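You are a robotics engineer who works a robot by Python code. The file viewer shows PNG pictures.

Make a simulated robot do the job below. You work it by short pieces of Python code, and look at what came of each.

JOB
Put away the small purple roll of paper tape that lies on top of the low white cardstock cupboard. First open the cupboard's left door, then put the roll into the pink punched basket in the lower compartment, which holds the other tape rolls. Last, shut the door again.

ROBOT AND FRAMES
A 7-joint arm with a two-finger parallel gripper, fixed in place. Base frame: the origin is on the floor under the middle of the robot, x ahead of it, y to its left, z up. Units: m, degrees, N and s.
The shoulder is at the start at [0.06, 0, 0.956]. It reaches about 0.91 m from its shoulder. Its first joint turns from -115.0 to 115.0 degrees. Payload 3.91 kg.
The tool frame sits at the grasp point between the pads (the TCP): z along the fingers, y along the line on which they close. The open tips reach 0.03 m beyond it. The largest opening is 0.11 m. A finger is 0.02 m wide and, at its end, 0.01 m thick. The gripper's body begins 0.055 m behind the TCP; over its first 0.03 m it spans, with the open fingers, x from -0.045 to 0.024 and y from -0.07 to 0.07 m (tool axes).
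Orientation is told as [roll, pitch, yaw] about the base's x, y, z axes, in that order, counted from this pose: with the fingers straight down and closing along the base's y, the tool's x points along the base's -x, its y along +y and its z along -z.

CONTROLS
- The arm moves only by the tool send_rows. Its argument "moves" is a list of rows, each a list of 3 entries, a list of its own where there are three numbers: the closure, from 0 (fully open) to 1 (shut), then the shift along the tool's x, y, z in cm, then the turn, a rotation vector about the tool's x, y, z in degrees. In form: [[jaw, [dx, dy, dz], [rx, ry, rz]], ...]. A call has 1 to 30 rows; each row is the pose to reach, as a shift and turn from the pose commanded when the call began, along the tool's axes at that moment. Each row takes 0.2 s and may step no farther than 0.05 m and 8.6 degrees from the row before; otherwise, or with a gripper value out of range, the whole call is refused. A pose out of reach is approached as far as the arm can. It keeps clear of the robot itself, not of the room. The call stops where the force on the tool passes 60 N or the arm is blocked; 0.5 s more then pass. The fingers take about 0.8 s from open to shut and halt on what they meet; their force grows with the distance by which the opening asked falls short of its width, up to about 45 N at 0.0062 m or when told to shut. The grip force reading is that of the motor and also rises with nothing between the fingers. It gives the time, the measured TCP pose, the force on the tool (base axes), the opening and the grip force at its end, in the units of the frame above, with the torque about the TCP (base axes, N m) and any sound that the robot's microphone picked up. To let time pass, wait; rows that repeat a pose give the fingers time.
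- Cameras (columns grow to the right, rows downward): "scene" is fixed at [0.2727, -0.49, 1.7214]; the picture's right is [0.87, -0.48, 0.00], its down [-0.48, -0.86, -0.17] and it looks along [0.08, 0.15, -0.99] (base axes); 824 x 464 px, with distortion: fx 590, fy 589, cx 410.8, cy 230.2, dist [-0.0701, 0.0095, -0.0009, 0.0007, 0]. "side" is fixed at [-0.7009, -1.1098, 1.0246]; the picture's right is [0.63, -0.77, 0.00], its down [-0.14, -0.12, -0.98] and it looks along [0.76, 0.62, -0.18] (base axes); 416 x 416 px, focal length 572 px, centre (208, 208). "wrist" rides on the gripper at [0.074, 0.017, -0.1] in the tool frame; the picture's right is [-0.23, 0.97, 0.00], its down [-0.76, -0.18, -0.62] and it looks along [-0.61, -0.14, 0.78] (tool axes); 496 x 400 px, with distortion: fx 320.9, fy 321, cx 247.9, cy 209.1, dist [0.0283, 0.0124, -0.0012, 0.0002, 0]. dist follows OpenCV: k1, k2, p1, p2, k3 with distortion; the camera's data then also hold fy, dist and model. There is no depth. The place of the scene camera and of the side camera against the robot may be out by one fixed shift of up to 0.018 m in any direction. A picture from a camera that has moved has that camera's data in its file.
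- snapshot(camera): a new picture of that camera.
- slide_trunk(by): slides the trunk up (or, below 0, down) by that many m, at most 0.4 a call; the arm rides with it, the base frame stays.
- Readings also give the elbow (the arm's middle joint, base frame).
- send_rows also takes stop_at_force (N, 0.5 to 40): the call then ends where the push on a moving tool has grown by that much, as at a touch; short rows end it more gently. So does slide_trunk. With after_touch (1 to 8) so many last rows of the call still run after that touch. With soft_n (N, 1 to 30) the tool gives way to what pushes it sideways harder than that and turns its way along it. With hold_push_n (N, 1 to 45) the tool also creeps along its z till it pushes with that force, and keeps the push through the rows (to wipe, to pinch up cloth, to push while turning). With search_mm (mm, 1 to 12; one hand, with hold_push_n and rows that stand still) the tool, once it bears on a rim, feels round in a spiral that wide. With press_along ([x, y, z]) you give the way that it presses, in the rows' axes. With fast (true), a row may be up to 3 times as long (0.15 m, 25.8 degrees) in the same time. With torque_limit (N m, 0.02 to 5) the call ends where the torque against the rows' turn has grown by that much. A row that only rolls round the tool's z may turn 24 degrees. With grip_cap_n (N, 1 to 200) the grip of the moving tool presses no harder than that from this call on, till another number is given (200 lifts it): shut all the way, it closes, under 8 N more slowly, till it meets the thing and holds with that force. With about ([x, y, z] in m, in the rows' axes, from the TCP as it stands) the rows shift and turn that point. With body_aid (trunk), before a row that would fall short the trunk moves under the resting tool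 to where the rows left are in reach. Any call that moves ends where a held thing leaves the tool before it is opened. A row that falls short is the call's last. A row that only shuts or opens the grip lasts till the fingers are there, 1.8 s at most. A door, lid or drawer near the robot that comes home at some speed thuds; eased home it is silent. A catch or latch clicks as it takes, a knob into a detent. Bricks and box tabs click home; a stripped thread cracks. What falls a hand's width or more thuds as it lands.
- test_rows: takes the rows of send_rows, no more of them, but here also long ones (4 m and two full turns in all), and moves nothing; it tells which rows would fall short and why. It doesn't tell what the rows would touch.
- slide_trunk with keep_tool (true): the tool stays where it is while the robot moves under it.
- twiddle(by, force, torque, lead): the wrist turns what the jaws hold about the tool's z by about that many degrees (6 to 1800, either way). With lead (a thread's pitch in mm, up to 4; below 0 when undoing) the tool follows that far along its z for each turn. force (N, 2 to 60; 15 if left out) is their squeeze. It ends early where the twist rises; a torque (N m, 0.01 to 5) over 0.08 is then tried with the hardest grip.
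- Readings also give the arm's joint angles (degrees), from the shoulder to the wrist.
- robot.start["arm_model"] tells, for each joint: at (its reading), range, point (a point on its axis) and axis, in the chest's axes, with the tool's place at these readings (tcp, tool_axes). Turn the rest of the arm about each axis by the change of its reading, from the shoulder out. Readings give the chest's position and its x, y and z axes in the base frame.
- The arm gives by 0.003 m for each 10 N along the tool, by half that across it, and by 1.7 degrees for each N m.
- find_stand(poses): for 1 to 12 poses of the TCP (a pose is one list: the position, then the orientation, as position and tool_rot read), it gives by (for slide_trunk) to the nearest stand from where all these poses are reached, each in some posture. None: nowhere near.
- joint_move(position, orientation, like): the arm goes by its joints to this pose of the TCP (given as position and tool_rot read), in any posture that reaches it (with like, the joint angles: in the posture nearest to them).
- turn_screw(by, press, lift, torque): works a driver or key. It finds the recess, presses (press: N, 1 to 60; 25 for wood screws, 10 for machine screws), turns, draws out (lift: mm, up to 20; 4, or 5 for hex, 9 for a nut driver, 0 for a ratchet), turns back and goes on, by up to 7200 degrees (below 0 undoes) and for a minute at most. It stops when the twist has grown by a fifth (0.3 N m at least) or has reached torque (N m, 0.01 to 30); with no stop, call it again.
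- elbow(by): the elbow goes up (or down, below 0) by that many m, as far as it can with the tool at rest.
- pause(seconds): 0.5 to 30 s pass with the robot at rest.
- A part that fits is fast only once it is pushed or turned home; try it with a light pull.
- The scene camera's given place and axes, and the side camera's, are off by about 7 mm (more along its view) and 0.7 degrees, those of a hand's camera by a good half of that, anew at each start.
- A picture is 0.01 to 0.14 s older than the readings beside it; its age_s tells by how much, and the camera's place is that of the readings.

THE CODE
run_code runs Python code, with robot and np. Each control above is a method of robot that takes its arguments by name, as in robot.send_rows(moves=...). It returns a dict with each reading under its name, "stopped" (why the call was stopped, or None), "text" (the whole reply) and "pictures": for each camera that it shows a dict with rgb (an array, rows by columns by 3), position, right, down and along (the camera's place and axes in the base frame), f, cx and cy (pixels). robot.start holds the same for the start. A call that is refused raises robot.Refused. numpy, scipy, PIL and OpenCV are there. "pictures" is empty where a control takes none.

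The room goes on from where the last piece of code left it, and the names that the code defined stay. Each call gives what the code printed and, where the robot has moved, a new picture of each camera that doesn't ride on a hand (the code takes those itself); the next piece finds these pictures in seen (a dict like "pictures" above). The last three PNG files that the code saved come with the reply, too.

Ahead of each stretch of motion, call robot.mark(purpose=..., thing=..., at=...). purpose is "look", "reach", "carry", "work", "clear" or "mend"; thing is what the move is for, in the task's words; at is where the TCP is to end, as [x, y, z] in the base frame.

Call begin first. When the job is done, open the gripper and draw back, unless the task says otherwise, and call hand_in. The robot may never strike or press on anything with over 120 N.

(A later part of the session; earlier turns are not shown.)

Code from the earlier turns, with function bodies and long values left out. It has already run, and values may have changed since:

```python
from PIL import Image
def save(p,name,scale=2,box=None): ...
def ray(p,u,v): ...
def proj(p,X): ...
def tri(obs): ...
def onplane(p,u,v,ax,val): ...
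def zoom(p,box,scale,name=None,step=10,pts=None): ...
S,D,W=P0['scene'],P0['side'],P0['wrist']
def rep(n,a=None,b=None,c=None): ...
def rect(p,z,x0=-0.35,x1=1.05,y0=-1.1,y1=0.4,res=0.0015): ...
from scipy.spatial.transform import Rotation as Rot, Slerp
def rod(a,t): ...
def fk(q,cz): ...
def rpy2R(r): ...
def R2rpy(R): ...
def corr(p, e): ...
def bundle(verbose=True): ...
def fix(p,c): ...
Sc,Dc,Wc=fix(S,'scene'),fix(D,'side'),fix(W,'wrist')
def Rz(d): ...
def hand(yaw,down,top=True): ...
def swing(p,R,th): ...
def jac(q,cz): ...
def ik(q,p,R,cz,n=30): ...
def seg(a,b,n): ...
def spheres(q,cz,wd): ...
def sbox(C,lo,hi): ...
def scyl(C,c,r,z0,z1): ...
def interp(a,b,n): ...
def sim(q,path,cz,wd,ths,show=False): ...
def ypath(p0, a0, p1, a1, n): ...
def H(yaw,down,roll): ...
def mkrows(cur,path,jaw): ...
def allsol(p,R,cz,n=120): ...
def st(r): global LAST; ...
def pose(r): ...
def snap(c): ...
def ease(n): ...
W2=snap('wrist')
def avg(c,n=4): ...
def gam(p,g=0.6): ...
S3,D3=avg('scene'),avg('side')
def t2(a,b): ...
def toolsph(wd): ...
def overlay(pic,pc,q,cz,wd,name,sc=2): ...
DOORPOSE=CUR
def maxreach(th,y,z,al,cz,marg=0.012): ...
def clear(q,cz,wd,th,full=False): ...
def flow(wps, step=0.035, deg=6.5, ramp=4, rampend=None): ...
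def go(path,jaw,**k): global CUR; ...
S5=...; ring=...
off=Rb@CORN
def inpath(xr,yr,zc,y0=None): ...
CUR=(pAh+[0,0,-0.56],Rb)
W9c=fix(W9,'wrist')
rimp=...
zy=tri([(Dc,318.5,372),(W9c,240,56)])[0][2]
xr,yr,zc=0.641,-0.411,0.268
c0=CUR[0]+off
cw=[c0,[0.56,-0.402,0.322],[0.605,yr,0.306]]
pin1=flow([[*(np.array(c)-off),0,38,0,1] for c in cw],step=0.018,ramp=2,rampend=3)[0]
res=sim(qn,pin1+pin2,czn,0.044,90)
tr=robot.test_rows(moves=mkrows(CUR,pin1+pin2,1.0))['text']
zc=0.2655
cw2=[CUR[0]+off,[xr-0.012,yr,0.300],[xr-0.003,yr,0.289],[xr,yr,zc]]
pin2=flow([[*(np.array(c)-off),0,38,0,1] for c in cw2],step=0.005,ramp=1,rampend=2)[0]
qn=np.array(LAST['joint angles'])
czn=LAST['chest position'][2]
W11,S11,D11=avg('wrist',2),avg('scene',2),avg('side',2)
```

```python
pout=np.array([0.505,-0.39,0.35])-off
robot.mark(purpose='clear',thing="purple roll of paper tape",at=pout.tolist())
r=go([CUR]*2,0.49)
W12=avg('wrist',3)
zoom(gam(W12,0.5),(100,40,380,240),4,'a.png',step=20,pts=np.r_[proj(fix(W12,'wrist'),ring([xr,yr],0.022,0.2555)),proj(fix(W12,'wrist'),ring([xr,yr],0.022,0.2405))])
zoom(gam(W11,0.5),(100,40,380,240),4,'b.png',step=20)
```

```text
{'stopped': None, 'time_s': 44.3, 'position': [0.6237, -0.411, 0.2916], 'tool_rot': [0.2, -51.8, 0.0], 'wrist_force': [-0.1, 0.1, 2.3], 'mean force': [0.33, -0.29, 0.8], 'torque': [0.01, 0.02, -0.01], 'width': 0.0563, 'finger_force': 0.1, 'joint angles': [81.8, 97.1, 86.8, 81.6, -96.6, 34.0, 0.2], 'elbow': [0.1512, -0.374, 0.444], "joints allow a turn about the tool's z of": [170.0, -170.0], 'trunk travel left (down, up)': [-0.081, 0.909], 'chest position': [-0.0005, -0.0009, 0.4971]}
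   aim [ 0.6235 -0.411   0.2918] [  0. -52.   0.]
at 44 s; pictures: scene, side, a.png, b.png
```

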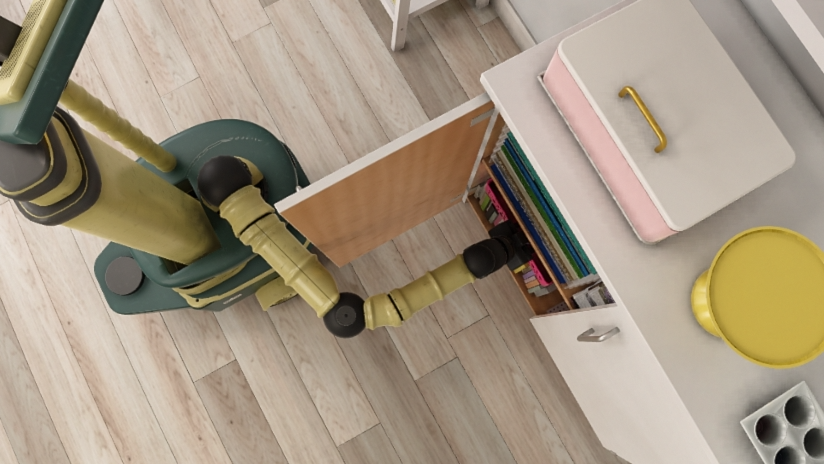

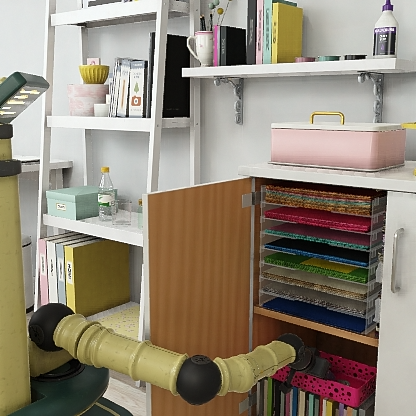

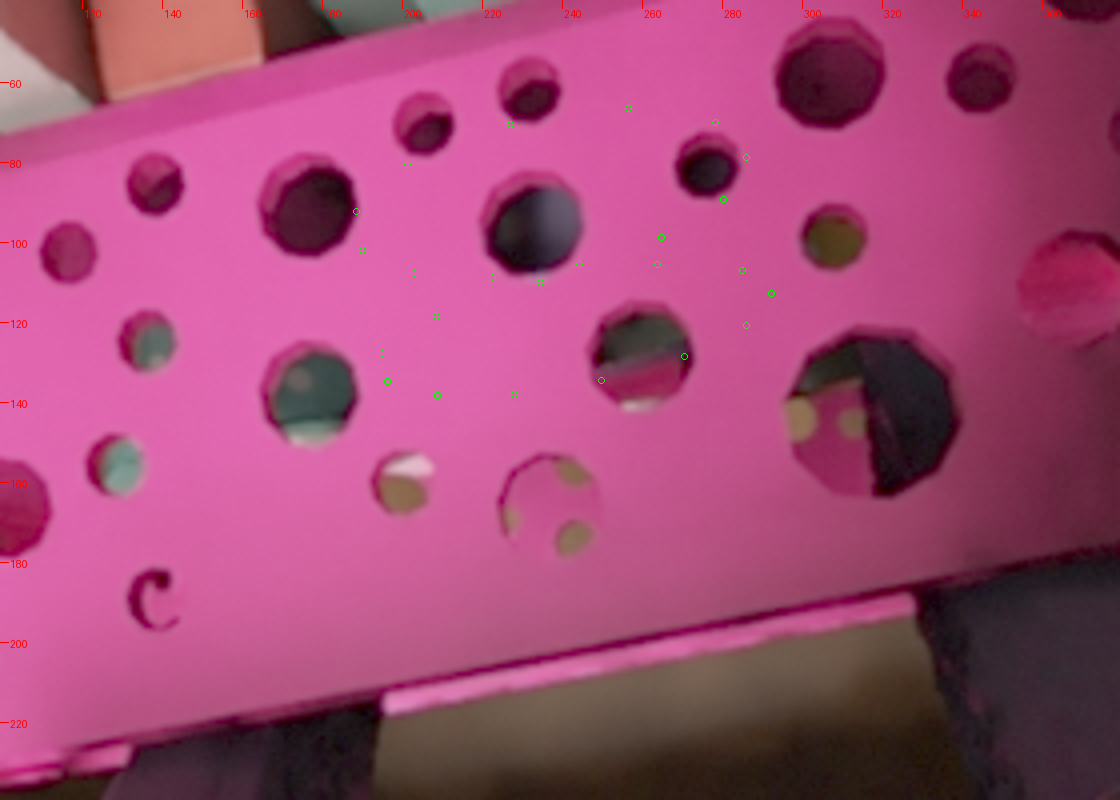

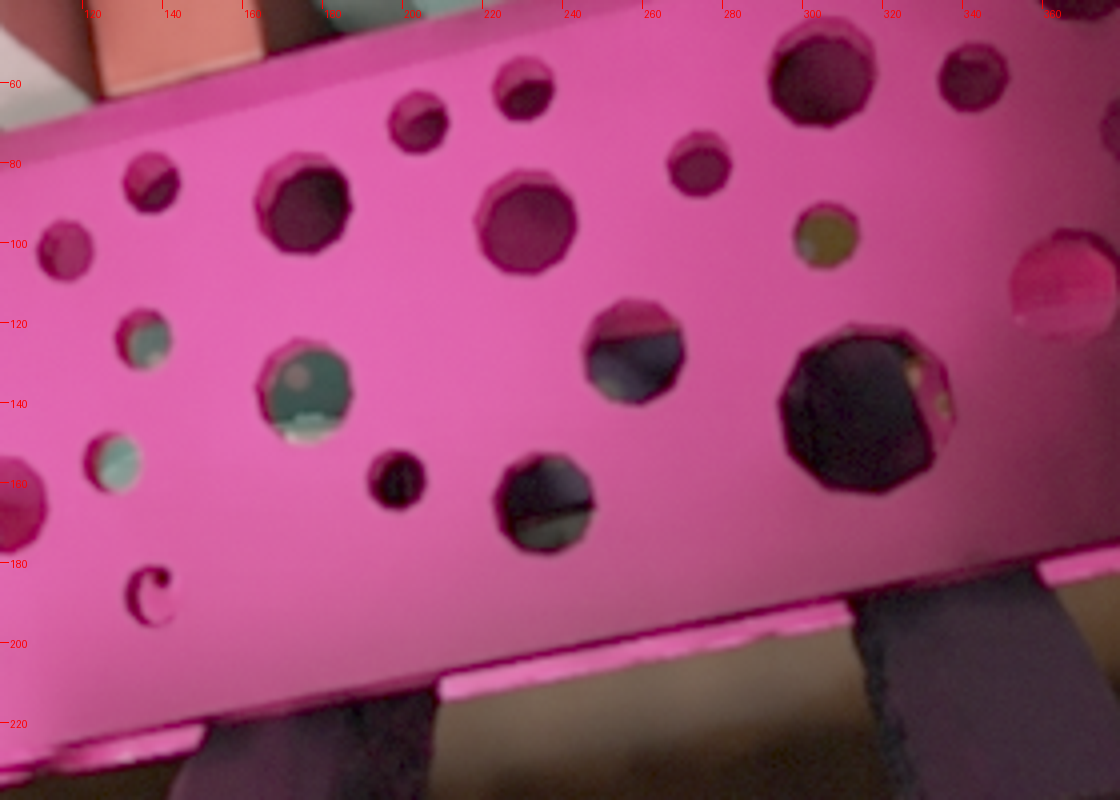

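```python
cw=[CUR[0]+off,[xr-0.005,yr,0.288],[xr-0.03,yr,0.305],[0.56,-0.403,0.322],pout+off]
pth=flow([[*(np.array(c)-off),0,38,0,1] for c in cw],step=0.018,ramp=4,rampend=2)[0]
res=sim(np.array(LAST['joint angles']),pth,LAST['chest position'][2],0.056,90);print(res,len(pth))
r=go(pth,0.49)
W13,S13,D13=avg('wrist',3),avg('scene',4),avg('side',3)
zoom(gam(W13,0.7),(0,0,496,200),3,'a.png',step=20,pts=proj(fix(W13,'wrist'),ring([xr,yr],0.022,0.2555)))
im=Image.new('RGB',(1440,1040));im.paste(zoom(gam(S3,0.5),(475,170,565,300),8),(0,0));im.paste(zoom(gam(S13,0.5),(475,170,565,300),8),(720,0));im.save('b.png')
zoom(gam(D13),(235,290,400,416),6,'c.png')
```

```text
(array([102.43729264,  89.20692262,  90.14030962, 108.88834925,
       -97.40042331,  38.35242044,  10.43164837]), np.float64(0.0002), 78, 10, {'door': (0.011, 'up'), 'shelf': (0.018, 'body'), 'bfront': (0.004, 'fin'), 'books': (0.034, 'fin'), 'trunk': (0.044, 'up')}) 13
{'stopped': None, 'time_s': 47.3, 'position': [0.4869, -0.3918, 0.3771], 'tool_rot': [0.0, -51.8, 0.2], 'wrist_force': [-0.1, -0.2, -0.2], 'torque': [0.01, -0.01, 0.02], 'width': 0.0563, 'finger_force': 0.1, 'joint angles': [102.5, 89.2, 90.6, 108.8, -96.7, 38.9, 9.8], 'elbow': [0.0131, -0.3864, 0.5041], "joints allow a turn about the tool's z of": [170.0, -180.0], 'trunk travel left (down, up)': [-0.081, 0.909], 'chest position': [-0.0004, -0.0009, 0.4969]}
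   aim [ 0.4875 -0.39    0.3763] [  0. -52.   0.]
at 47 s; pictures: scene, side, a.png, b.png, c.png
```

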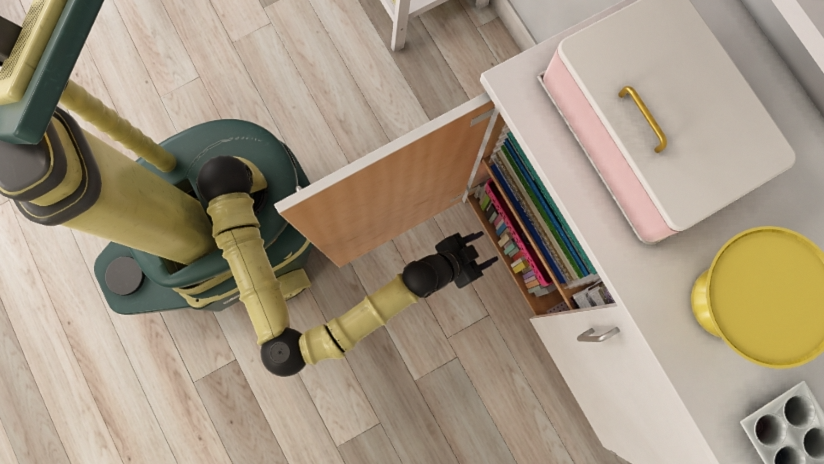

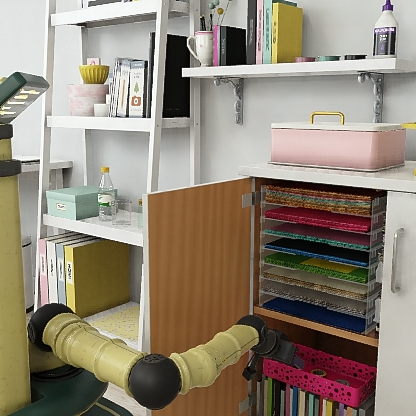

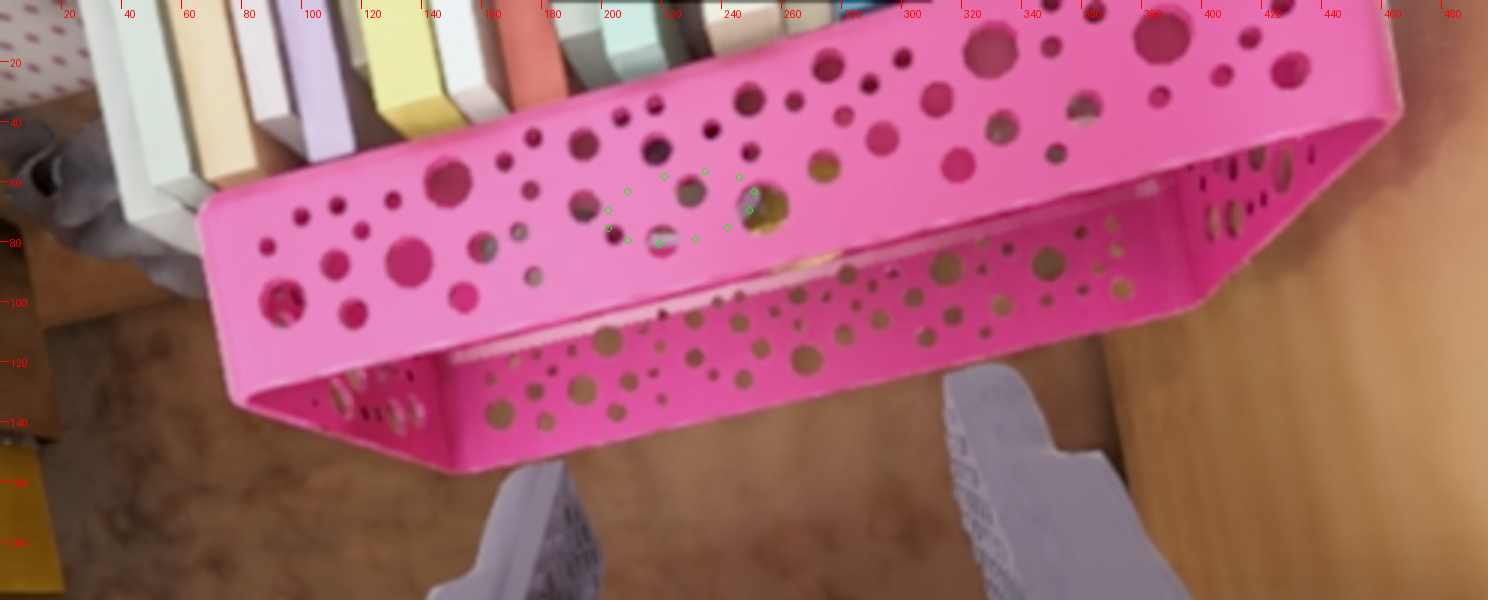

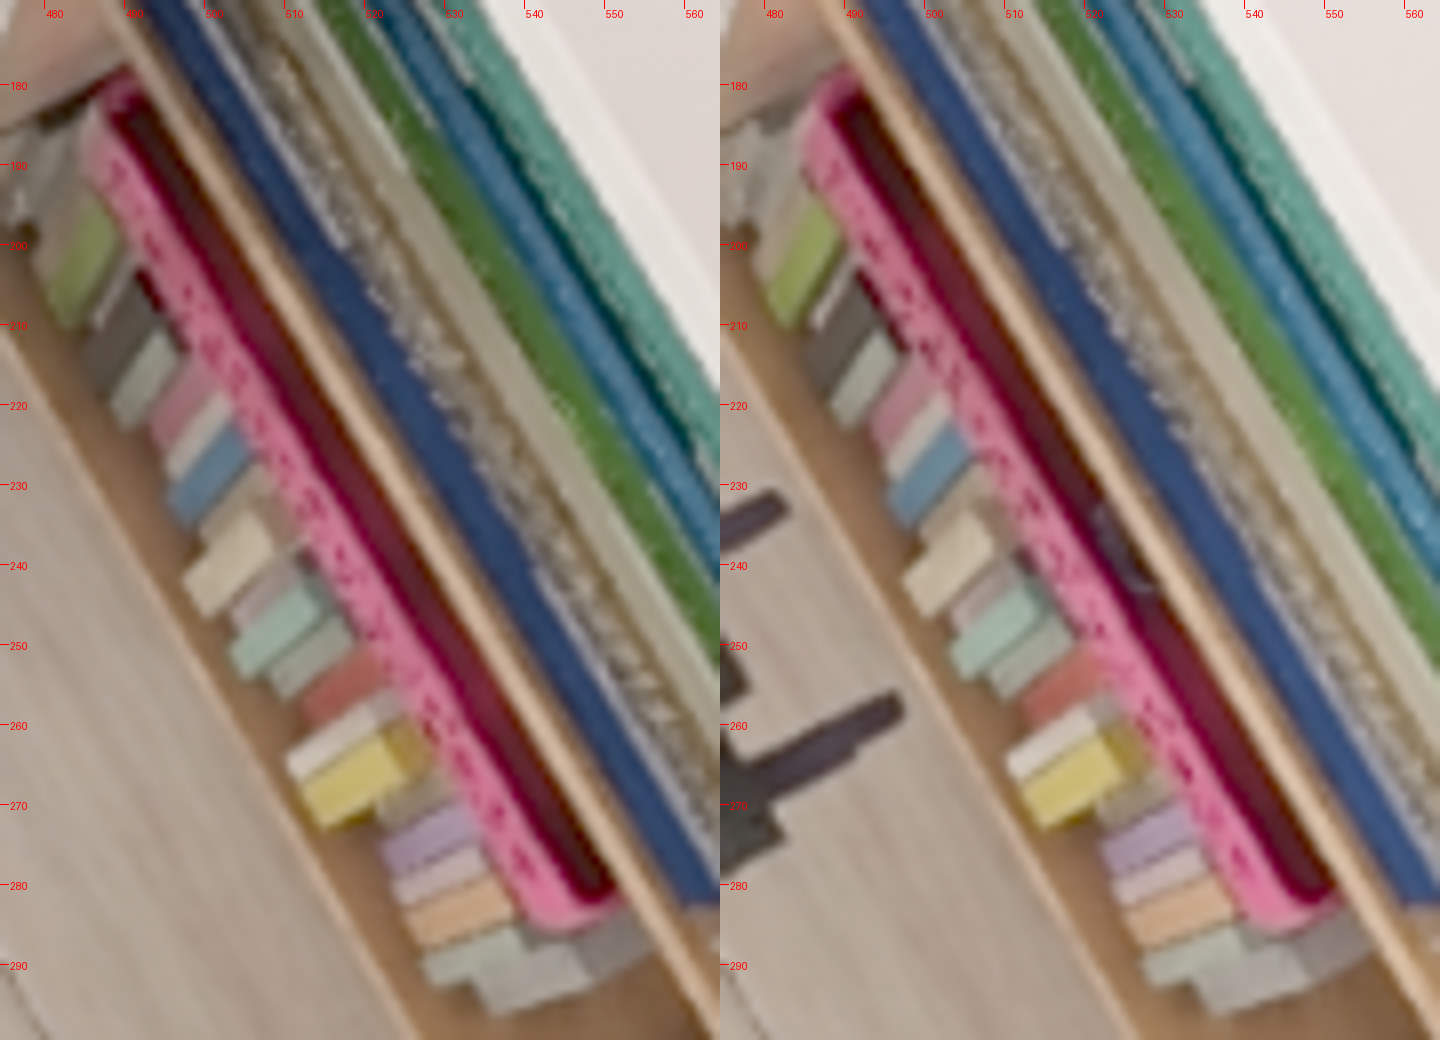

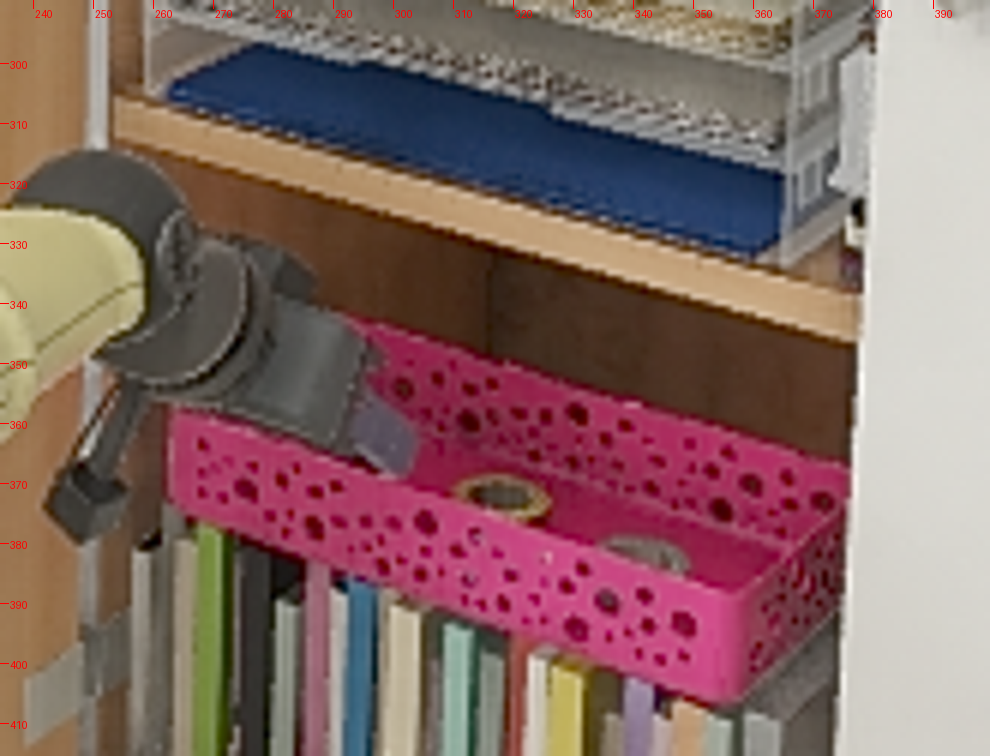

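```python
qn=np.array(LAST['joint angles']);CZH=1.056
ph=CUR[0]+[0,0,0.56]
pd_,Rd=DOORPOSE;pb=pd_-0.045*Rd[:,2]
wps=[[*ph,0,38,0,0.49],[0.47,-0.26,0.93,-44,37,0,0.55],[0.385,-0.145,0.885,-84,36,0,0.62],[0.295,-0.108,0.795,-105,35,0,0.68],[*pb,-110.6,35,0,0.68]]
pth,jaw=flow(wps,step=0.042,deg=7.5,ramp=3);print(len(pth))
res=sim(qn,pth+[(pd_,Rd)],CZH,0.04,90,True);print(res)
print('joint move')
for tgt,ql in (((np.array([0.385,-0.145,0.89]),H(-84,36,0)),[40,60,45,143,80,-90,0]),):
    ql,e=ik(ql,*tgt,CZH)
    for qq in (ql,ql*[1,1,1,1,1,-1,1]+[0,0,0,0,-180,0,-180],ql*[1,1,1,1,1,-1,1]+[0,0,0,0,-180,0,180]):
        print(qq.round())
        for t in np.linspace(0,1,7):
            q=qn+(qq-qn)*t;p,R,_=fk(q,CZH);print('  ',p.round(3),R2rpy(R).round(),{k:v for k,v in clear(q,CZH,0.056,90).items() if v[0]<0.06})
```

```text
20
[ 0.487 -0.385  0.936] [ 102.   89.   90.  111. -102.   39.   16.] 0.0 {}
[ 0.487 -0.372  0.936] [ 102.   89.   90.  115. -112.   41.   29.] 0.0 {}
[ 0.486 -0.352  0.936] [ 101.   90.   91.  121. -124.   49.   46.] 0.0 {}
[ 0.483 -0.33   0.935] [  98.   92.   92.  127. -133.   60.   60.] 0.0 {}
[ 0.48  -0.308  0.934] [  95.   93.   92.  132. -139.   72.   71.] 0.0001 {}
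[ 0.476 -0.286  0.932] [  90.   93.   92.  136. -143.   85.   81.] 0.0001 {}
[ 0.471 -0.265  0.93 ] [  84.   93.   92.  138. -144.   97.   91.] 0.0 {}
[ 0.464 -0.243  0.928] [  78.   94.   91.  139. -144.  109.  100.] 0.0 {}
[ 0.453 -0.22   0.922] [  72.   87.   86.  141. -137.  115.  118.] 0.0 {}
[ 0.437 -0.197  0.915] [  64.   77.   77.  141. -126.  114.  139.] 0.0001 {}
[ 0.419 -0.175  0.905] [  57.   73.   72.  141. -115.  115.  155.] 0.0 {}
[ 0.398 -0.155  0.893] [  50.   72.   68.  141. -106.  115.  169.] 0.0 {}
[ 0.376 -0.139  0.878] [  49.   73.   68.  139. -100.  115.  172.] 0.025 {'door': (0.046, 'fin')}
[ 0.349 -0.124  0.854] [ 50.  77.  67. 135. -97. 115. 172.] 0.0616 {'door': (0.029, 'fin')}
[ 0.322 -0.113  0.825] [ 53.  81.  66. 133. -97. 115. 172.] 0.0944 {'door': (0.011, 'fin')}
[ 0.294 -0.108  0.794] [  56.   87.   63.  133. -101.  115.  172.] 0.118 {'door': (-0.001, 'fin')}
[ 0.267 -0.109  0.762] [  62.   93.   60.  133. -108.  115.  172.] 0.1319 {'door': (-0.014, 'fin')}
[ 0.244 -0.113  0.733] [  68.   99.   55.  134. -117.  115.  172.] 0.1368 {'door': (-0.014, 'fin'), 'handle': (0.042, 'body'), 'trunk': (0.036, 'up')}
[ 0.23  -0.118  0.714] [  72.  102.   52.  135. -123.  115.  172.] 0.1354 {'door': (-0.014, 'fin'), 'handle': (0.011, 'body'), 'trunk': (0.025, 'up')}
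[ 0.225 -0.12   0.706] [  74.  104.   50.  135. -125.  115.  172.] 0.1338 {'door': (-0.015, 'fin'), 'handle': (-0.0, 'body'), 'trunk': (0.021, 'up')}
[ 0.212 -0.155  0.681] [  79.  106.   44.  134. -134.  115.  172.] 0.109 {'door': (-0.023, 'body'), 'handle': (-0.013, 'body'), 'trunk': (0.013, 'up')}
(array([  78.97997485,  105.62199199,   44.46736891,  134.37419527,
       -134.09639491,  115.        ,  172.        ]), np.float64(0.1368), 610, 0, {'door': (-0.023, 'body'), 'handle': (-0.013, 'body'), 'trunk': (0.013, 'up')})
joint move
[ 36.  55.  49. 141.  83. -92.  -1.]
   [ 0.487 -0.39   0.938] [  0. -52.   0.] {}
   [ 0.551 -0.217  0.968] [ 48. -52. -26.] {'pinkbox': (0.038, 'fin')}
   [ 0.585 -0.111  0.988] [ 73. -35. -47.] {}
   [ 0.606 -0.063  0.959] [ 70. -16. -61.] {}
   [ 0.582 -0.061  0.893] [ 52. -12. -76.] {}
   [ 0.498 -0.098  0.85 ] [ 29. -27. -88.] {}
   [ 0.385 -0.145  0.89 ] [ -0. -54. -84.] {'door': (0.054, 'fin')}
[  36.   55.   49.  141.  -97.   92. -181.]
   [ 0.487 -0.39   0.938] [  0. -52.   0.] {}
   [ 0.503 -0.287  0.884] [-24. -26.  54.] {'door': (0.041, 'fin'), 'top': (0.02, 'fin'), 'shelf': (0.059, 'fin')}
   [ 0.485 -0.212  0.844] [-19.  -0.  96.] {'door': (-0.011, 'fin'), 'top': (0.02, 'fin'), 'lside': (0.048, 'fin'), 'shelf': (0.054, 'fin')}
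   [ 0.452 -0.168  0.824] [  2.  10. 142.] {'door': (-0.002, 'fin')}
   [ 0.419 -0.149  0.825] [  21.   -2. -173.] {'door': (0.009, 'fin')}
   [ 0.396 -0.146  0.848] [  25.  -29. -135.] {'door': (0.024, 'fin')}
   [ 0.385 -0.145  0.89 ] [ -0. -54. -84.] {'door': (0.054, 'fin')}
[ 36.  55.  49. 141. -97.  92. 179.]
   [ 0.487 -0.39   0.938] [  0. -52.   0.] {}
   [ 0.503 -0.287  0.884] [ 14. -32. -15.] {'door': (0.046, 'fin'), 'top': (0.027, 'fin')}
   [ 0.485 -0.212  0.844] [ 10. -16. -26.] {'door': (0.011, 'fin'), 'top': (0.035, 'fin')}
   [ 0.452 -0.168  0.824] [ -2. -10. -38.] {'door': (-0.002, 'fin')}
   [ 0.419 -0.149  0.825] [-13. -17. -51.] {'door': (0.018, 'fin')}
   [ 0.396 -0.146  0.848] [-16. -34. -63.] {'door': (0.027, 'fin')}
   [ 0.385 -0.145  0.89 ] [ -0. -54. -84.] {'door': (0.054, 'fin')}
at 47 s; pictures: none, as the robot has not moved
```

```python
best=[]
for pt,yaw in (([0.47,-0.34,0.94],-12),([0.46,-0.32,0.94],-25),([0.47,-0.28,0.94],-38)):
  for seed in ([80,45,45,125,-10,-30,-40],[70,32,25,125,-30,-40,-10],[60,25,5,125,-40,-55,20]):
    pt=np.array(pt);Rm=H(yaw,38,0);qq,e=ik(seed,pt,Rm,CZH)
    qs_=[qn+(qq-qn)*t for t in np.linspace(0,1,15)];F=[fk(q,CZH) for q in qs_]
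    L=sum(np.linalg.norm(a_[0]-b_[0]) for a_,b_ in zip(F[:-1],F[1:]));A=sum(np.degrees(Rot.from_matrix(a_[1].T@b_[1]).magnitude()) for a_,b_ in zip(F[:-1],F[1:]))
    m=min(min(v[0] for v in clear(q,CZH,0.056,90).values()) for q in qs_)
    w_=[[*pt,yaw,38,0,0.49]]+([[0.46,-0.24,0.93,-52,37,0,0.55]] if yaw>-30 else [])+wps[2:]
    pth,jaw=flow(w_,step=0.042,deg=7.5,ramp=3)
    res=sim(qq,pth+[(pd_,Rd)],CZH,0.04,90)
    print(pt,yaw,qq.round(),round(L,3),round(A),m,'|',res[0].round(),res[1:4])
```

```text
[ 0.47 -0.34  0.94] -12 [ 86.  47.  47. 125. -13. -20. -36.] 0.197 45 0.054 | [ 26.  89.  20. 137.  76. -83.  45.] (np.float64(0.0001), 461, 6)
[ 0.47 -0.34  0.94] -12 [ 72.  39.  28. 125. -39. -26.  -2.] 0.243 44 0.02 | [  8.  85.   7. 137.  78. -62.  50.] (np.float64(0.0001), 455, 6)
[ 0.47 -0.34  0.94] -12 [ 54.  36.   4. 125. -51. -37.  17.] 0.348 52 -0.013 | [ -9.  85.  -6. 137.  78. -41.  55.] (np.float64(0.0002), 443, 6)
[ 0.46 -0.32  0.94] -25 [ 77.  41.  41. 132.   4. -34. -35.] 0.279 66 0.048 | [ 27.  90.  21. 137.  76. -84.  44.] (np.float64(0.0001), 400, 6)
[ 0.46 -0.32  0.94] -25 [ 62.  35.  21. 132. -13. -35. -11.] 0.333 68 0.013 | [ 11.  85.   9. 137.  78. -65.  49.] (np.float64(0.0001), 382, 6)
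[ 0.46 -0.32  0.94] -25 [ 46.  34.   2. 132. -24. -39.   6.] 0.413 76 -0.009 | [ -6.  85.  -4. 137.  78. -45.  54.] (np.float64(0.0002), 381, 6)
[ 0.47 -0.28  0.94] -38 [ 63.  39.  38. 137.  26. -47. -33.] 0.368 90 0.037 | [ 27.  90.  21. 137.  76. -84.  45.] (np.float64(0.0001), 341, 5)
[ 0.47 -0.28  0.94] -38 [ 48.  34.  18. 137.  16. -43. -16.] 0.417 93 0.0 | [ 13.  86.  10. 137.  78. -67.  49.] (np.float64(0.0001), 322, 5)
[ 0.47 -0.28  0.94] -38 [ 33.  32.   1. 137.   7. -41.  -2.] 0.481 99 -0.01 | [ -2.  85.  -1. 137.  78. -49.  53.] (np.float64(0.0002), 318, 5)
at 47 s; pictures: none, as the robot has not moved
```

```python
out=[]
for pt in ([0.48,-0.37,0.94],[0.48,-0.34,0.94],[0.48,-0.30,0.94],[0.49,-0.26,0.93],[0.50,-0.22,0.92],[0.46,-0.33,0.92]):
 for yaw in (0,-8,-16):
  for seed in ([88,55,55,120,-50,-10,-10],[82,47,42,120,-55,-20,0]):
    pt=np.array(pt);Rm=H(yaw,38,0);qq,e=ik(seed,pt,Rm,CZH,60)
    if e>1e-3 or qq[5]>-6: continue
    qs_=[qn+(qq-qn)*t for t in np.linspace(0,1,12)];F=[fk(q,CZH) for q in qs_]
    L=sum(np.linalg.norm(a_[0]-b_[0]) for a_,b_ in zip(F[:-1],F[1:]));A=sum(np.degrees(Rot.from_matrix(a_[1].T@b_[1]).magnitude()) for a_,b_ in zip(F[:-1],F[1:]))
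    m=min(min(v[0] for v in clear(q,CZH,0.056,90).values()) for q in qs_)
    out.append((round(L-np.linalg.norm(pt-ph),3),round(A+yaw),m,pt,yaw,qq.round()))
for o in sorted(out,key=lambda o:o[0]+o[1]*0.002)[:14]: print(o)
```

```text
(np.float64(0.072), 22, 0.052, array([ 0.48, -0.34,  0.94]), 0, array([ 89.,  51.,  51., 119., -49.,  -9., -11.]))
(np.float64(0.079), 20, 0.043, array([ 0.48, -0.34,  0.94]), 0, array([ 86.,  48.,  45., 119., -61., -13.,   3.]))
(np.float64(0.084), 26, 0.045, array([ 0.46, -0.33,  0.92]), 0, array([ 89.,  50.,  46., 123., -49., -15., -13.]))
(np.float64(0.083), 30, 0.043, array([ 0.48, -0.3 ,  0.94]), 0, array([ 83.,  45.,  44., 125., -43., -18., -12.]))
(np.float64(0.098), 25, 0.036, array([ 0.46, -0.33,  0.92]), 0, array([ 84.,  47.,  40., 123., -58., -19.,  -2.]))
(np.float64(0.096), 30, 0.034, array([ 0.48, -0.3 ,  0.94]), 0, array([ 79.,  43.,  38., 125., -50., -21.,  -3.]))
(np.float64(0.135), 22, 0.039, array([ 0.48, -0.37,  0.94]), -8, array([ 85.,  48.,  43., 117., -42., -14., -10.]))
(np.float64(0.099), 40, 0.026, array([ 0.49, -0.26,  0.93]), 0, array([ 73.,  42.,  37., 129., -36., -26., -14.]))
(np.float64(0.147), 22, 0.032, array([ 0.48, -0.37,  0.94]), -8, array([ 81.,  45.,  38., 117., -51., -17.,   1.]))
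(np.float64(0.111), 40, 0.019, array([ 0.49, -0.26,  0.93]), 0, array([ 70.,  41.,  32., 129., -40., -28.,  -9.]))
(np.float64(0.139), 28, 0.034, array([ 0.48, -0.34,  0.94]), -8, array([ 80.,  44.,  39., 122., -38., -20., -10.]))
(np.float64(0.107), 48, 0.014, array([ 0.5 , -0.22,  0.92]), 0, array([ 64.,  42.,  33., 133., -27., -32., -18.]))
(np.float64(0.152), 28, 0.027, array([ 0.48, -0.34,  0.94]), -8, array([ 77.,  42.,  34., 122., -44., -22.,  -3.]))
(np.float64(0.147), 32, 0.031, array([ 0.46, -0.33,  0.92]), -8, array([ 80.,  45.,  36., 126., -37., -25., -14.]))
at 47 s; pictures: none, as the robot has not moved
```

```python
pt=np.array([0.475,-0.32,0.945]);Rm=H(0,38,0);qq,e=ik([86,48,47,122,-46,-14,-11],pt,Rm,CZH,60);print(qq.round())
m=1
for t in np.linspace(0,1,9):
    q=qn+(qq-qn)*t;p,R,_=fk(q,CZH);c=min(v[0] for v in clear(q,CZH,0.056,90).values());m=min(m,c);print('  ',p.round(3),R2rpy(R).round(),c)
w_=[[*pt,0,38,0,0.49],[0.478,-0.235,0.932,-46,37,0,0.55]]+wps[2:]
pth,jaw=flow(w_,step=0.042,deg=7.5,ramp=3)
res=sim(qq,pth+[(pd_,Rd)],CZH,0.04,90);print(res)
if m>0.035 and res[1]<1e-3:
    robot.mark(purpose='reach',thing="cupboard's left door handle",at=pd_.tolist())
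    r=robot.slide_trunk(by=0.4);st(r)
    if r['stopped'] is None:
        r=robot.slide_trunk(by=0.16);st(r)
    if r['stopped'] is None:
        st(robot.joint_move(position=pt.tolist(),orientation=R2rpy(Rm).tolist(),like=qq.tolist()));CUR=(pt,Rm)
        print(sim(np.array(LAST['joint angles']),pth+[(pd_,Rd)],LAST['chest position'][2],0.04,90))
        print(robot.test_rows(moves=mkrows(CUR,pth+[(pd_,Rd)],0.68))['text'])
        S14=avg('scene',3)
        im=Image.new('RGB',(1320,720));im.paste(zoom(S5,(255,170,365,290),6),(0,0));im.paste(zoom(S14,(255,170,365,290),6),(660,0));im.save('a.png')
```

```text
[ 88.  47.  48. 122. -47. -13. -11.]
   [ 0.487 -0.39   0.938] [  0. -52.   0.] 0.066
   [ 0.495 -0.356  0.933] [  2. -51.   4.] 0.065
   [ 0.499 -0.329  0.929] [  4. -51.   6.] 0.058
   [ 0.499 -0.308  0.925] [  6. -50.   7.] 0.053
   [ 0.497 -0.296  0.923] [  7. -50.   6.] 0.052
   [ 0.493 -0.291  0.923] [  8. -50.   5.] 0.055
   [ 0.488 -0.294  0.926] [  7. -50.   3.] 0.061
   [ 0.482 -0.304  0.933] [  4. -51.   1.] 0.072
   [ 0.475 -0.32   0.945] [ -0. -52.   0.] 0.088
(array([ 13.46147213,  85.84544485,  10.80660387, 137.07289226,
        77.70194946, -67.74357411,  48.4322798 ]), np.float64(0.0001), 513, 6, {'door': (0.013, 'fin'), 'handle': (0.031, 'body'), 'trunk': (0.048, 'body')})
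{'stopped': None, 'time_s': 52.8, 'position': [0.4868, -0.3902, 0.7777], 'tool_rot': [0.0, -51.8, 0.2], 'wrist_force': [0.8, -0.3, 0.0], 'torque': [0.01, 0.0, 0.0], 'width': 0.0563, 'finger_force': 0.0, 'joint angles': [102.5, 89.6, 90.9, 108.7, -96.8, 39.3, 9.6], 'elbow': [0.0143, -0.3885, 0.8977], 'trunk travel left (down, up)': [-0.481, 0.509], 'chest position': [-0.0002, -0.0004, 0.8968]}
{'stopped': None, 'time_s': 55.3, 'position': [0.487, -0.3907, 0.936], 'tool_rot': [0.1, -51.8, 0.2], 'wrist_force': [-0.2, 0.4, 0.6], 'torque': [-0.01, 0.02, -0.05], 'width': 0.0563, 'finger_force': 0.0, 'joint angles': [102.5, 89.3, 90.7, 108.7, -96.7, 39.1, 9.7], 'elbow': [0.0131, -0.3865, 1.0615], 'trunk travel left (down, up)': [-0.641, 0.349], 'chest position': [0.0007, 0.0004, 1.0539]}
{'stopped': None, 'time_s': 57.9, 'position': [0.4753, -0.3187, 0.9441], 'tool_rot': [0.0, -52.0, 0.2], 'wrist_force': [0.0, -0.8, -0.5], 'torque': [0.0, 0.02, 0.0], 'width': 0.0563, 'finger_force': 0.0, 'joint angles': [87.6, 47.5, 48.5, 122.2, -48.3, -12.8, -9.8], 'elbow': [0.1019, -0.2992, 1.2987], 'trunk travel left (down, up)': [-0.641, 0.349], 'chest position': [0.0008, 0.0005, 1.0544]}
(array([ 12.85933537,  85.50120027,  10.3837918 , 137.3074844 ,
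        77.80150101, -67.02581922,  48.60842723]), np.float64(0.0001), 517, 6, {'door': (0.013, 'fin'), 'handle': (0.031, 'body'), 'trunk': (0.047, 'body')})
every row is in reach
at 58 s; pictures: scene, side, a.png
```

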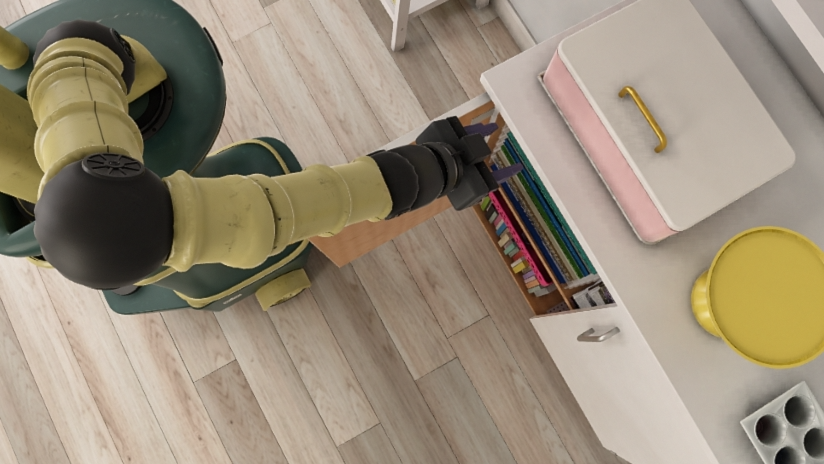

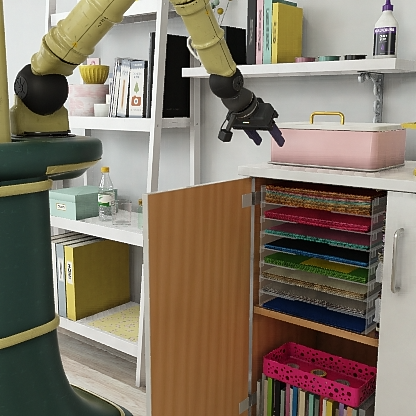

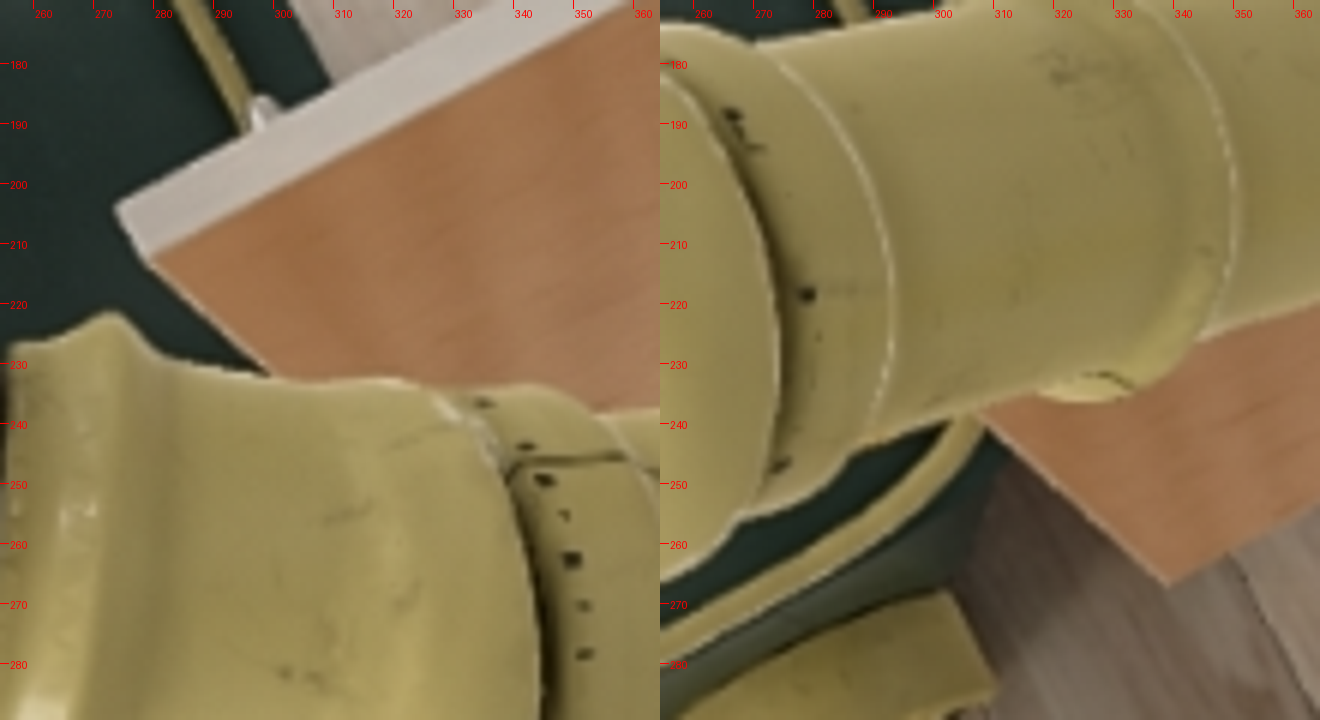

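```python
pth,jaw=flow(w_+[[*pd_,-110.6,35,0,0.68]],step=0.042,deg=7.5,ramp=3,rampend=6)
res=sim(np.array(LAST['joint angles']),pth,LAST['chest position'][2],0.04,90);print(len(pth),res)
print([ (Rd.T@(p-pd_)).round(3) for p,R in pth[-6:]])
r=go(pth+[pth[-1]],jaw+[1.0],grip_cap_n=200)
W15=snap('wrist');save(W15,'a.png',1.5)
```

```text
23 (array([ 12.93782446,  85.52010127,  10.44501365, 137.3095062 ,
        77.79637246, -67.12375702,  48.58757497]), np.float64(0.0001), 518, 6, {'door': (0.013, 'fin'), 'handle': (0.031, 'body'), 'trunk': (0.046, 'body')})
[array([-0.02 ,  0.021, -0.08 ]), array([-0.006,  0.006, -0.056]), array([ 0.003, -0.002, -0.034]), array([ 0.002, -0.002, -0.016]), array([ 0.001, -0.001, -0.005]), array([-0.,  0., -0.])]
{'stopped': None, 'time_s': 63.7, 'position': [0.2127, -0.1552, 0.6813], 'tool_rot': [-0.3, -54.8, -110.3], 'wrist_force': [-2.9, 0.5, 0.0], 'torque': [0.02, 0.0, -0.02], 'width': 0.0097, 'finger_force': 44.4, 'joint angles': [14.3, 86.2, 11.3, 137.1, 77.4, -68.7, 48.2], 'elbow': [0.4417, -0.0921, 1.0455], "joints allow a turn about the tool's z of": [130.0, -360.0], 'trunk travel left (down, up)': [-0.641, 0.349], 'chest position': [0.0001, 0.0002, 1.0573]}
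   aim [ 0.2119 -0.1545  0.6806] [  -0.   -55.  -110.6]
at 64 s; pictures: scene, side, a.png
```

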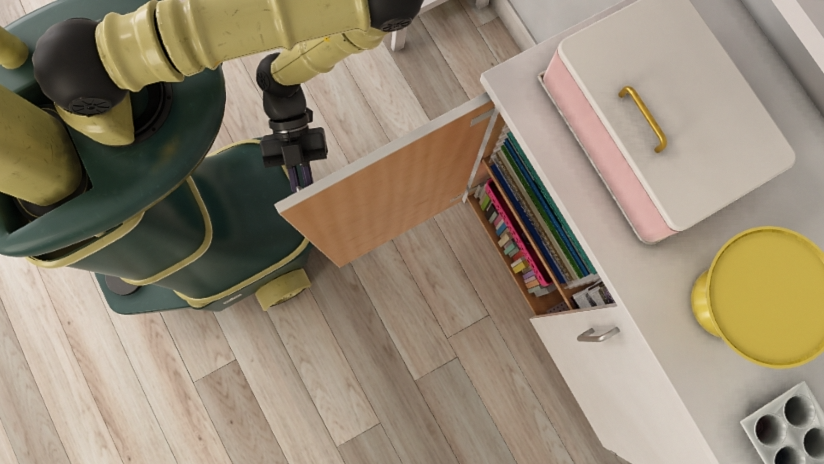

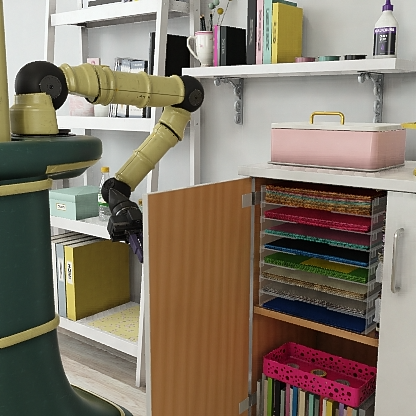

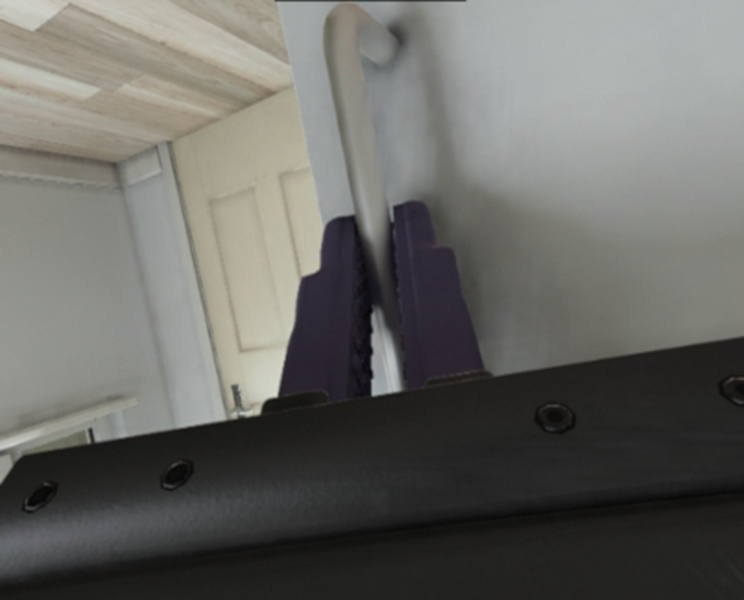

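```python
Pc=np.array([[0.5142,-0.5542],[0.2362,-0.3389],[0.2119,-0.1545]])
c=np.linalg.solve(2*(Pc[1:]-Pc[0]),(Pc[1:]**2).sum(1)-(Pc[0]**2).sum());rad=np.linalg.norm(Pc[0]-c)
an=np.unwrap(np.arctan2(*(Pc-c).T[::-1]));print(c,rad,np.degrees(an-an[0]))
def dp(th):
    f=th/90;a_=an[0]+(an[2]-an[0])*f
    return np.array([c[0]+rad*np.cos(a_),c[1]+rad*np.sin(a_),pd_[2]]),H(-20-90.6*f,35,0)
v=np.r_[0.25,0.55,0.85,np.ones(19),0.85,0.65,0.45,0.25];ths=90-87.5*np.cumsum(v)/v.sum()
p1=[dp(t) for t in ths];p2=[dp(t) for t in (1.9,1.3,0.8,0.4,0.1,-0.15,-0.4)]
res=sim(np.array(LAST['joint angles']),p1,LAST['chest position'][2],0.01,ths);print(res)
tr=robot.test_rows(moves=mkrows(CUR,p1+p2[-1:],1.0))['text'];print(tr)
if tr.startswith('every') and res[1]<1e-3 and min(x[0] for x in res[4].values())>0.01:
    robot.mark(purpose='work',thing="cupboard's left door",at=dp(0)[0].tolist())
    r=go(p1,1.0)
    if r['stopped'] is None and np.linalg.norm(r['wrist_force'])<15:
        r=go(p2,1.0,stop_at_force=8);print(r['text'])
    W16=snap('wrist');im=Image.new('RGB',(1488,600));save(W2,'a.png',1.5);im.paste(Image.open('a.png'),(0,0));save(W16,'a.png',1.5);im.paste(Image.open('a.png'),(744,0));im.save('a.png')
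```

```text
[ 0.56474653 -0.20180344] 0.3560032113767182 [  0.         -59.18746974 -89.4730503 ]
(array([ 39.32547546,  91.42666384, -38.6116167 ,  69.03020813,
       -39.52263768, -56.49608233,  51.86347995]), np.float64(0.0001), 325, 7, {'door': (0.015, 'fin'), 'handle': (0.027, 'body'), 'rdoor': (0.046, 'fin'), 'rhandle': (0.059, 'fin'), 'shelf': (0.054, 'fin'), 'trunk': (0.058, 'fo')})
every row is in reach
{'stopped': None, 'time_s': 69.4, 'position': [0.5011, -0.5511, 0.6815], 'tool_rot': [-0.3, -54.5, -21.9], 'wrist_force': [3.5, 3.4, 2.5], 'torque': [0.13, 0.2, 0.03], 'width': 0.0097, 'finger_force': 45.5, 'joint angles': [39.3, 91.2, -38.9, 68.8, -40.5, -56.3, 52.5], 'elbow': [0.3439, -0.2652, 1.0212], "joints allow a turn about the tool's z of": [340.0, -130.0], 'trunk travel left (down, up)': [-0.641, 0.349], 'chest position': [-0.0003, 0.0002, 1.0556]}
   aim [ 0.499  -0.5517  0.6806] [ -0.  -55.  -22.5]
{'stopped': None, 'time_s': 71.0, 'position': [0.5146, -0.5525, 0.6812], 'tool_rot': [-0.3, -54.6, -19.6], 'wrist_force': [-6.6, 3.6, 1.8], 'torque': [0.03, -0.08, 0.07], 'width': 0.0097, 'finger_force': 45.1, 'joint angles': [39.9, 92.2, -39.0, 64.7, -42.8, -55.6, 54.1], 'elbow': [0.3411, -0.2647, 1.0118], "joints allow a turn about the tool's z of": [150.0, -140.0], 'trunk travel left (down, up)': [-0.641, 0.349], 'chest position': [0.0002, 0.0004, 1.0566], 'heard': 'click'}
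   aim [ 0.5166 -0.5545  0.6806] [ -0.  -55.  -19.6]
time_s: 71.0
position: [0.5146, -0.5525, 0.6812]
tool_rot: [-0.3, -54.6, -19.6]
wrist_force: [-6.6, 3.6, 1.8]
torque: [0.03, -0.08, 0.07]
width: 0.0097
finger_force: 45.1
joint angles: [39.9, 92.2, -39.0, 64.7, -42.8, -55.6, 54.1]
elbow: [0.3411, -0.2647, 1.0118]
joints allow a turn about the tool's z of: [150.0, -140.0]
trunk travel left (down, up): [-0.641, 0.349]
chest position: [0.0002, 0.0004, 1.0566]
chest axes: [[1.0, -0.0001, 0.0003], [0.0001, 1.0, -0.0003], [-0.0003, 0.0003, 1.0]]
heard: click
at 71 s; pictures: scene, side, a.png
```

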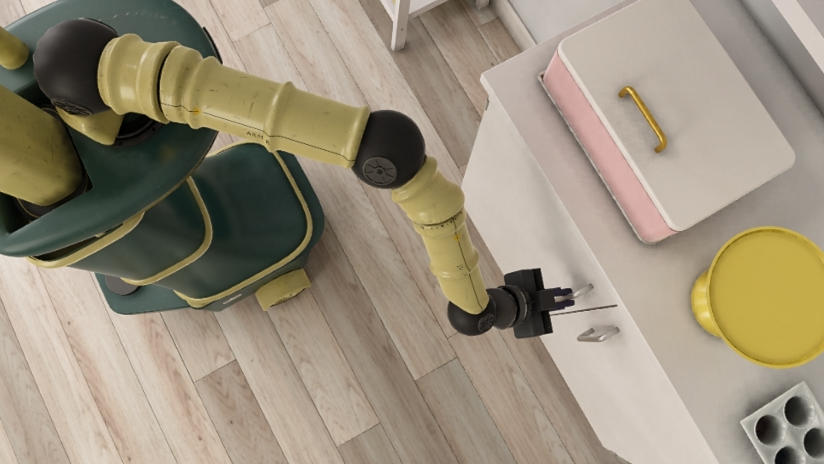

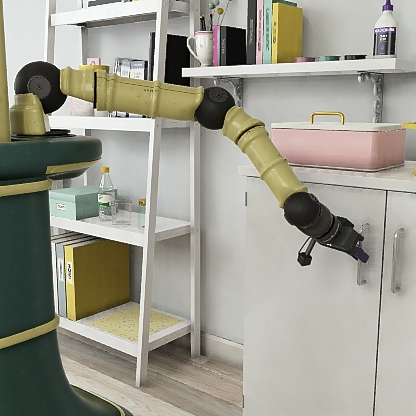

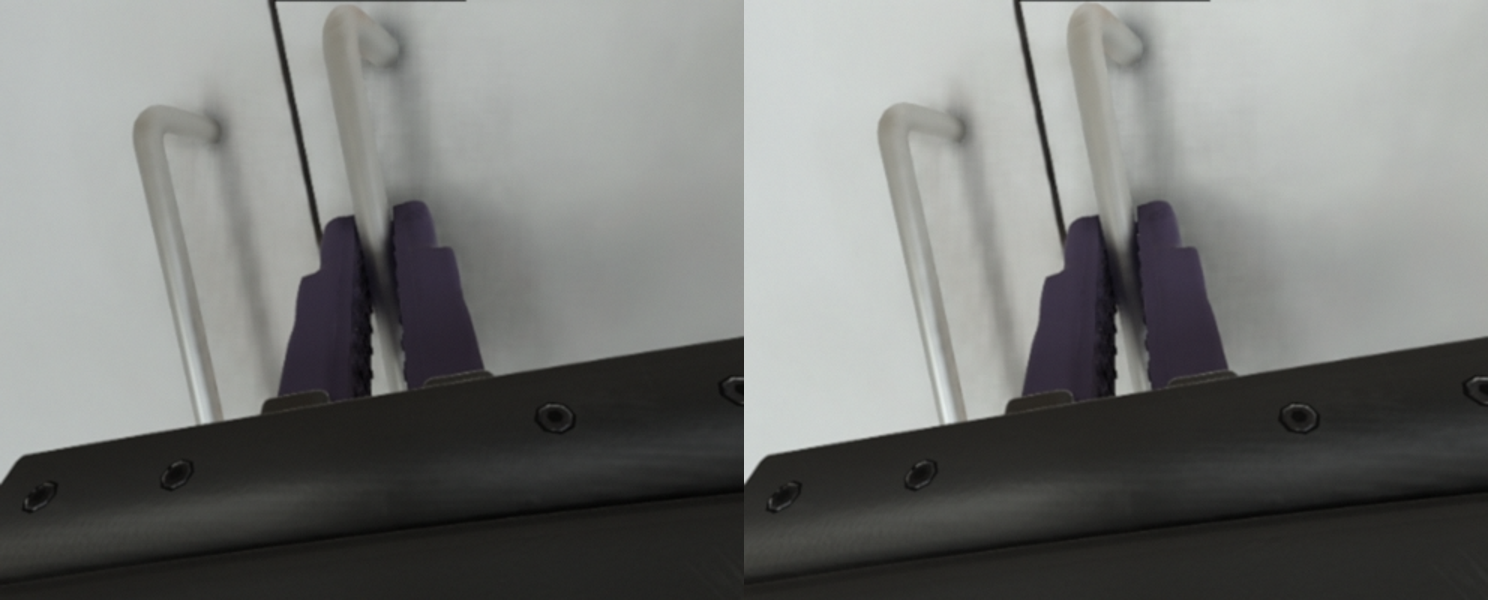

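```python
pe,Re=CUR;pend=pe-0.16*Re[:,2]
robot.mark(purpose='clear',thing="cupboard's left door handle",at=pend.tolist())
ds=[0.001,0.002,0.003,0.012,0.032,0.058,0.086,0.113,0.135,0.151,0.16]
jw=[0.72,0.72,0.72,0.72,0.72,0.6,0.4,0.2,0,0,0]
r=go([(pe-d*Re[:,2],Re) for d in ds],jw)
S17,D17=avg('scene',3),avg('side',3)
im=Image.new('RGB',(1536,928));im.paste(zoom(S,(440,0,824,464),2,step=40),(0,0));im.paste(zoom(S17,(440,0,824,464),2,step=40),(768,0));im.save('a.png')
im=Image.new('RGB',(1440,600));im.paste(zoom(S,(520,260,640,360),6),(0,0));im.paste(zoom(S17,(520,260,640,360),6),(720,0));im.save('b.png')
```

```text
{'stopped': None, 'time_s': 74.3, 'position': [0.3934, -0.5094, 0.7719], 'tool_rot': [0.0, -54.9, -19.7], 'wrist_force': [-0.3, -0.5, 0.1], 'torque': [0.0, -0.04, 0.02], 'width': 0.1098, 'finger_force': 0.0, 'joint angles': [38.9, 77.3, -43.5, 99.3, -45.9, -76.3, 41.3], 'elbow': [0.344, -0.2611, 1.1135], "joints allow a turn about the tool's z of": [320.0, -170.0], 'trunk travel left (down, up)': [-0.642, 0.348], 'chest position': [0.0003, -0.0001, 1.0555]}
   aim [ 0.3932 -0.5106  0.7724] [ -0.  -55.  -19.6]
at 74 s; pictures: scene, side, a.png, b.png
```

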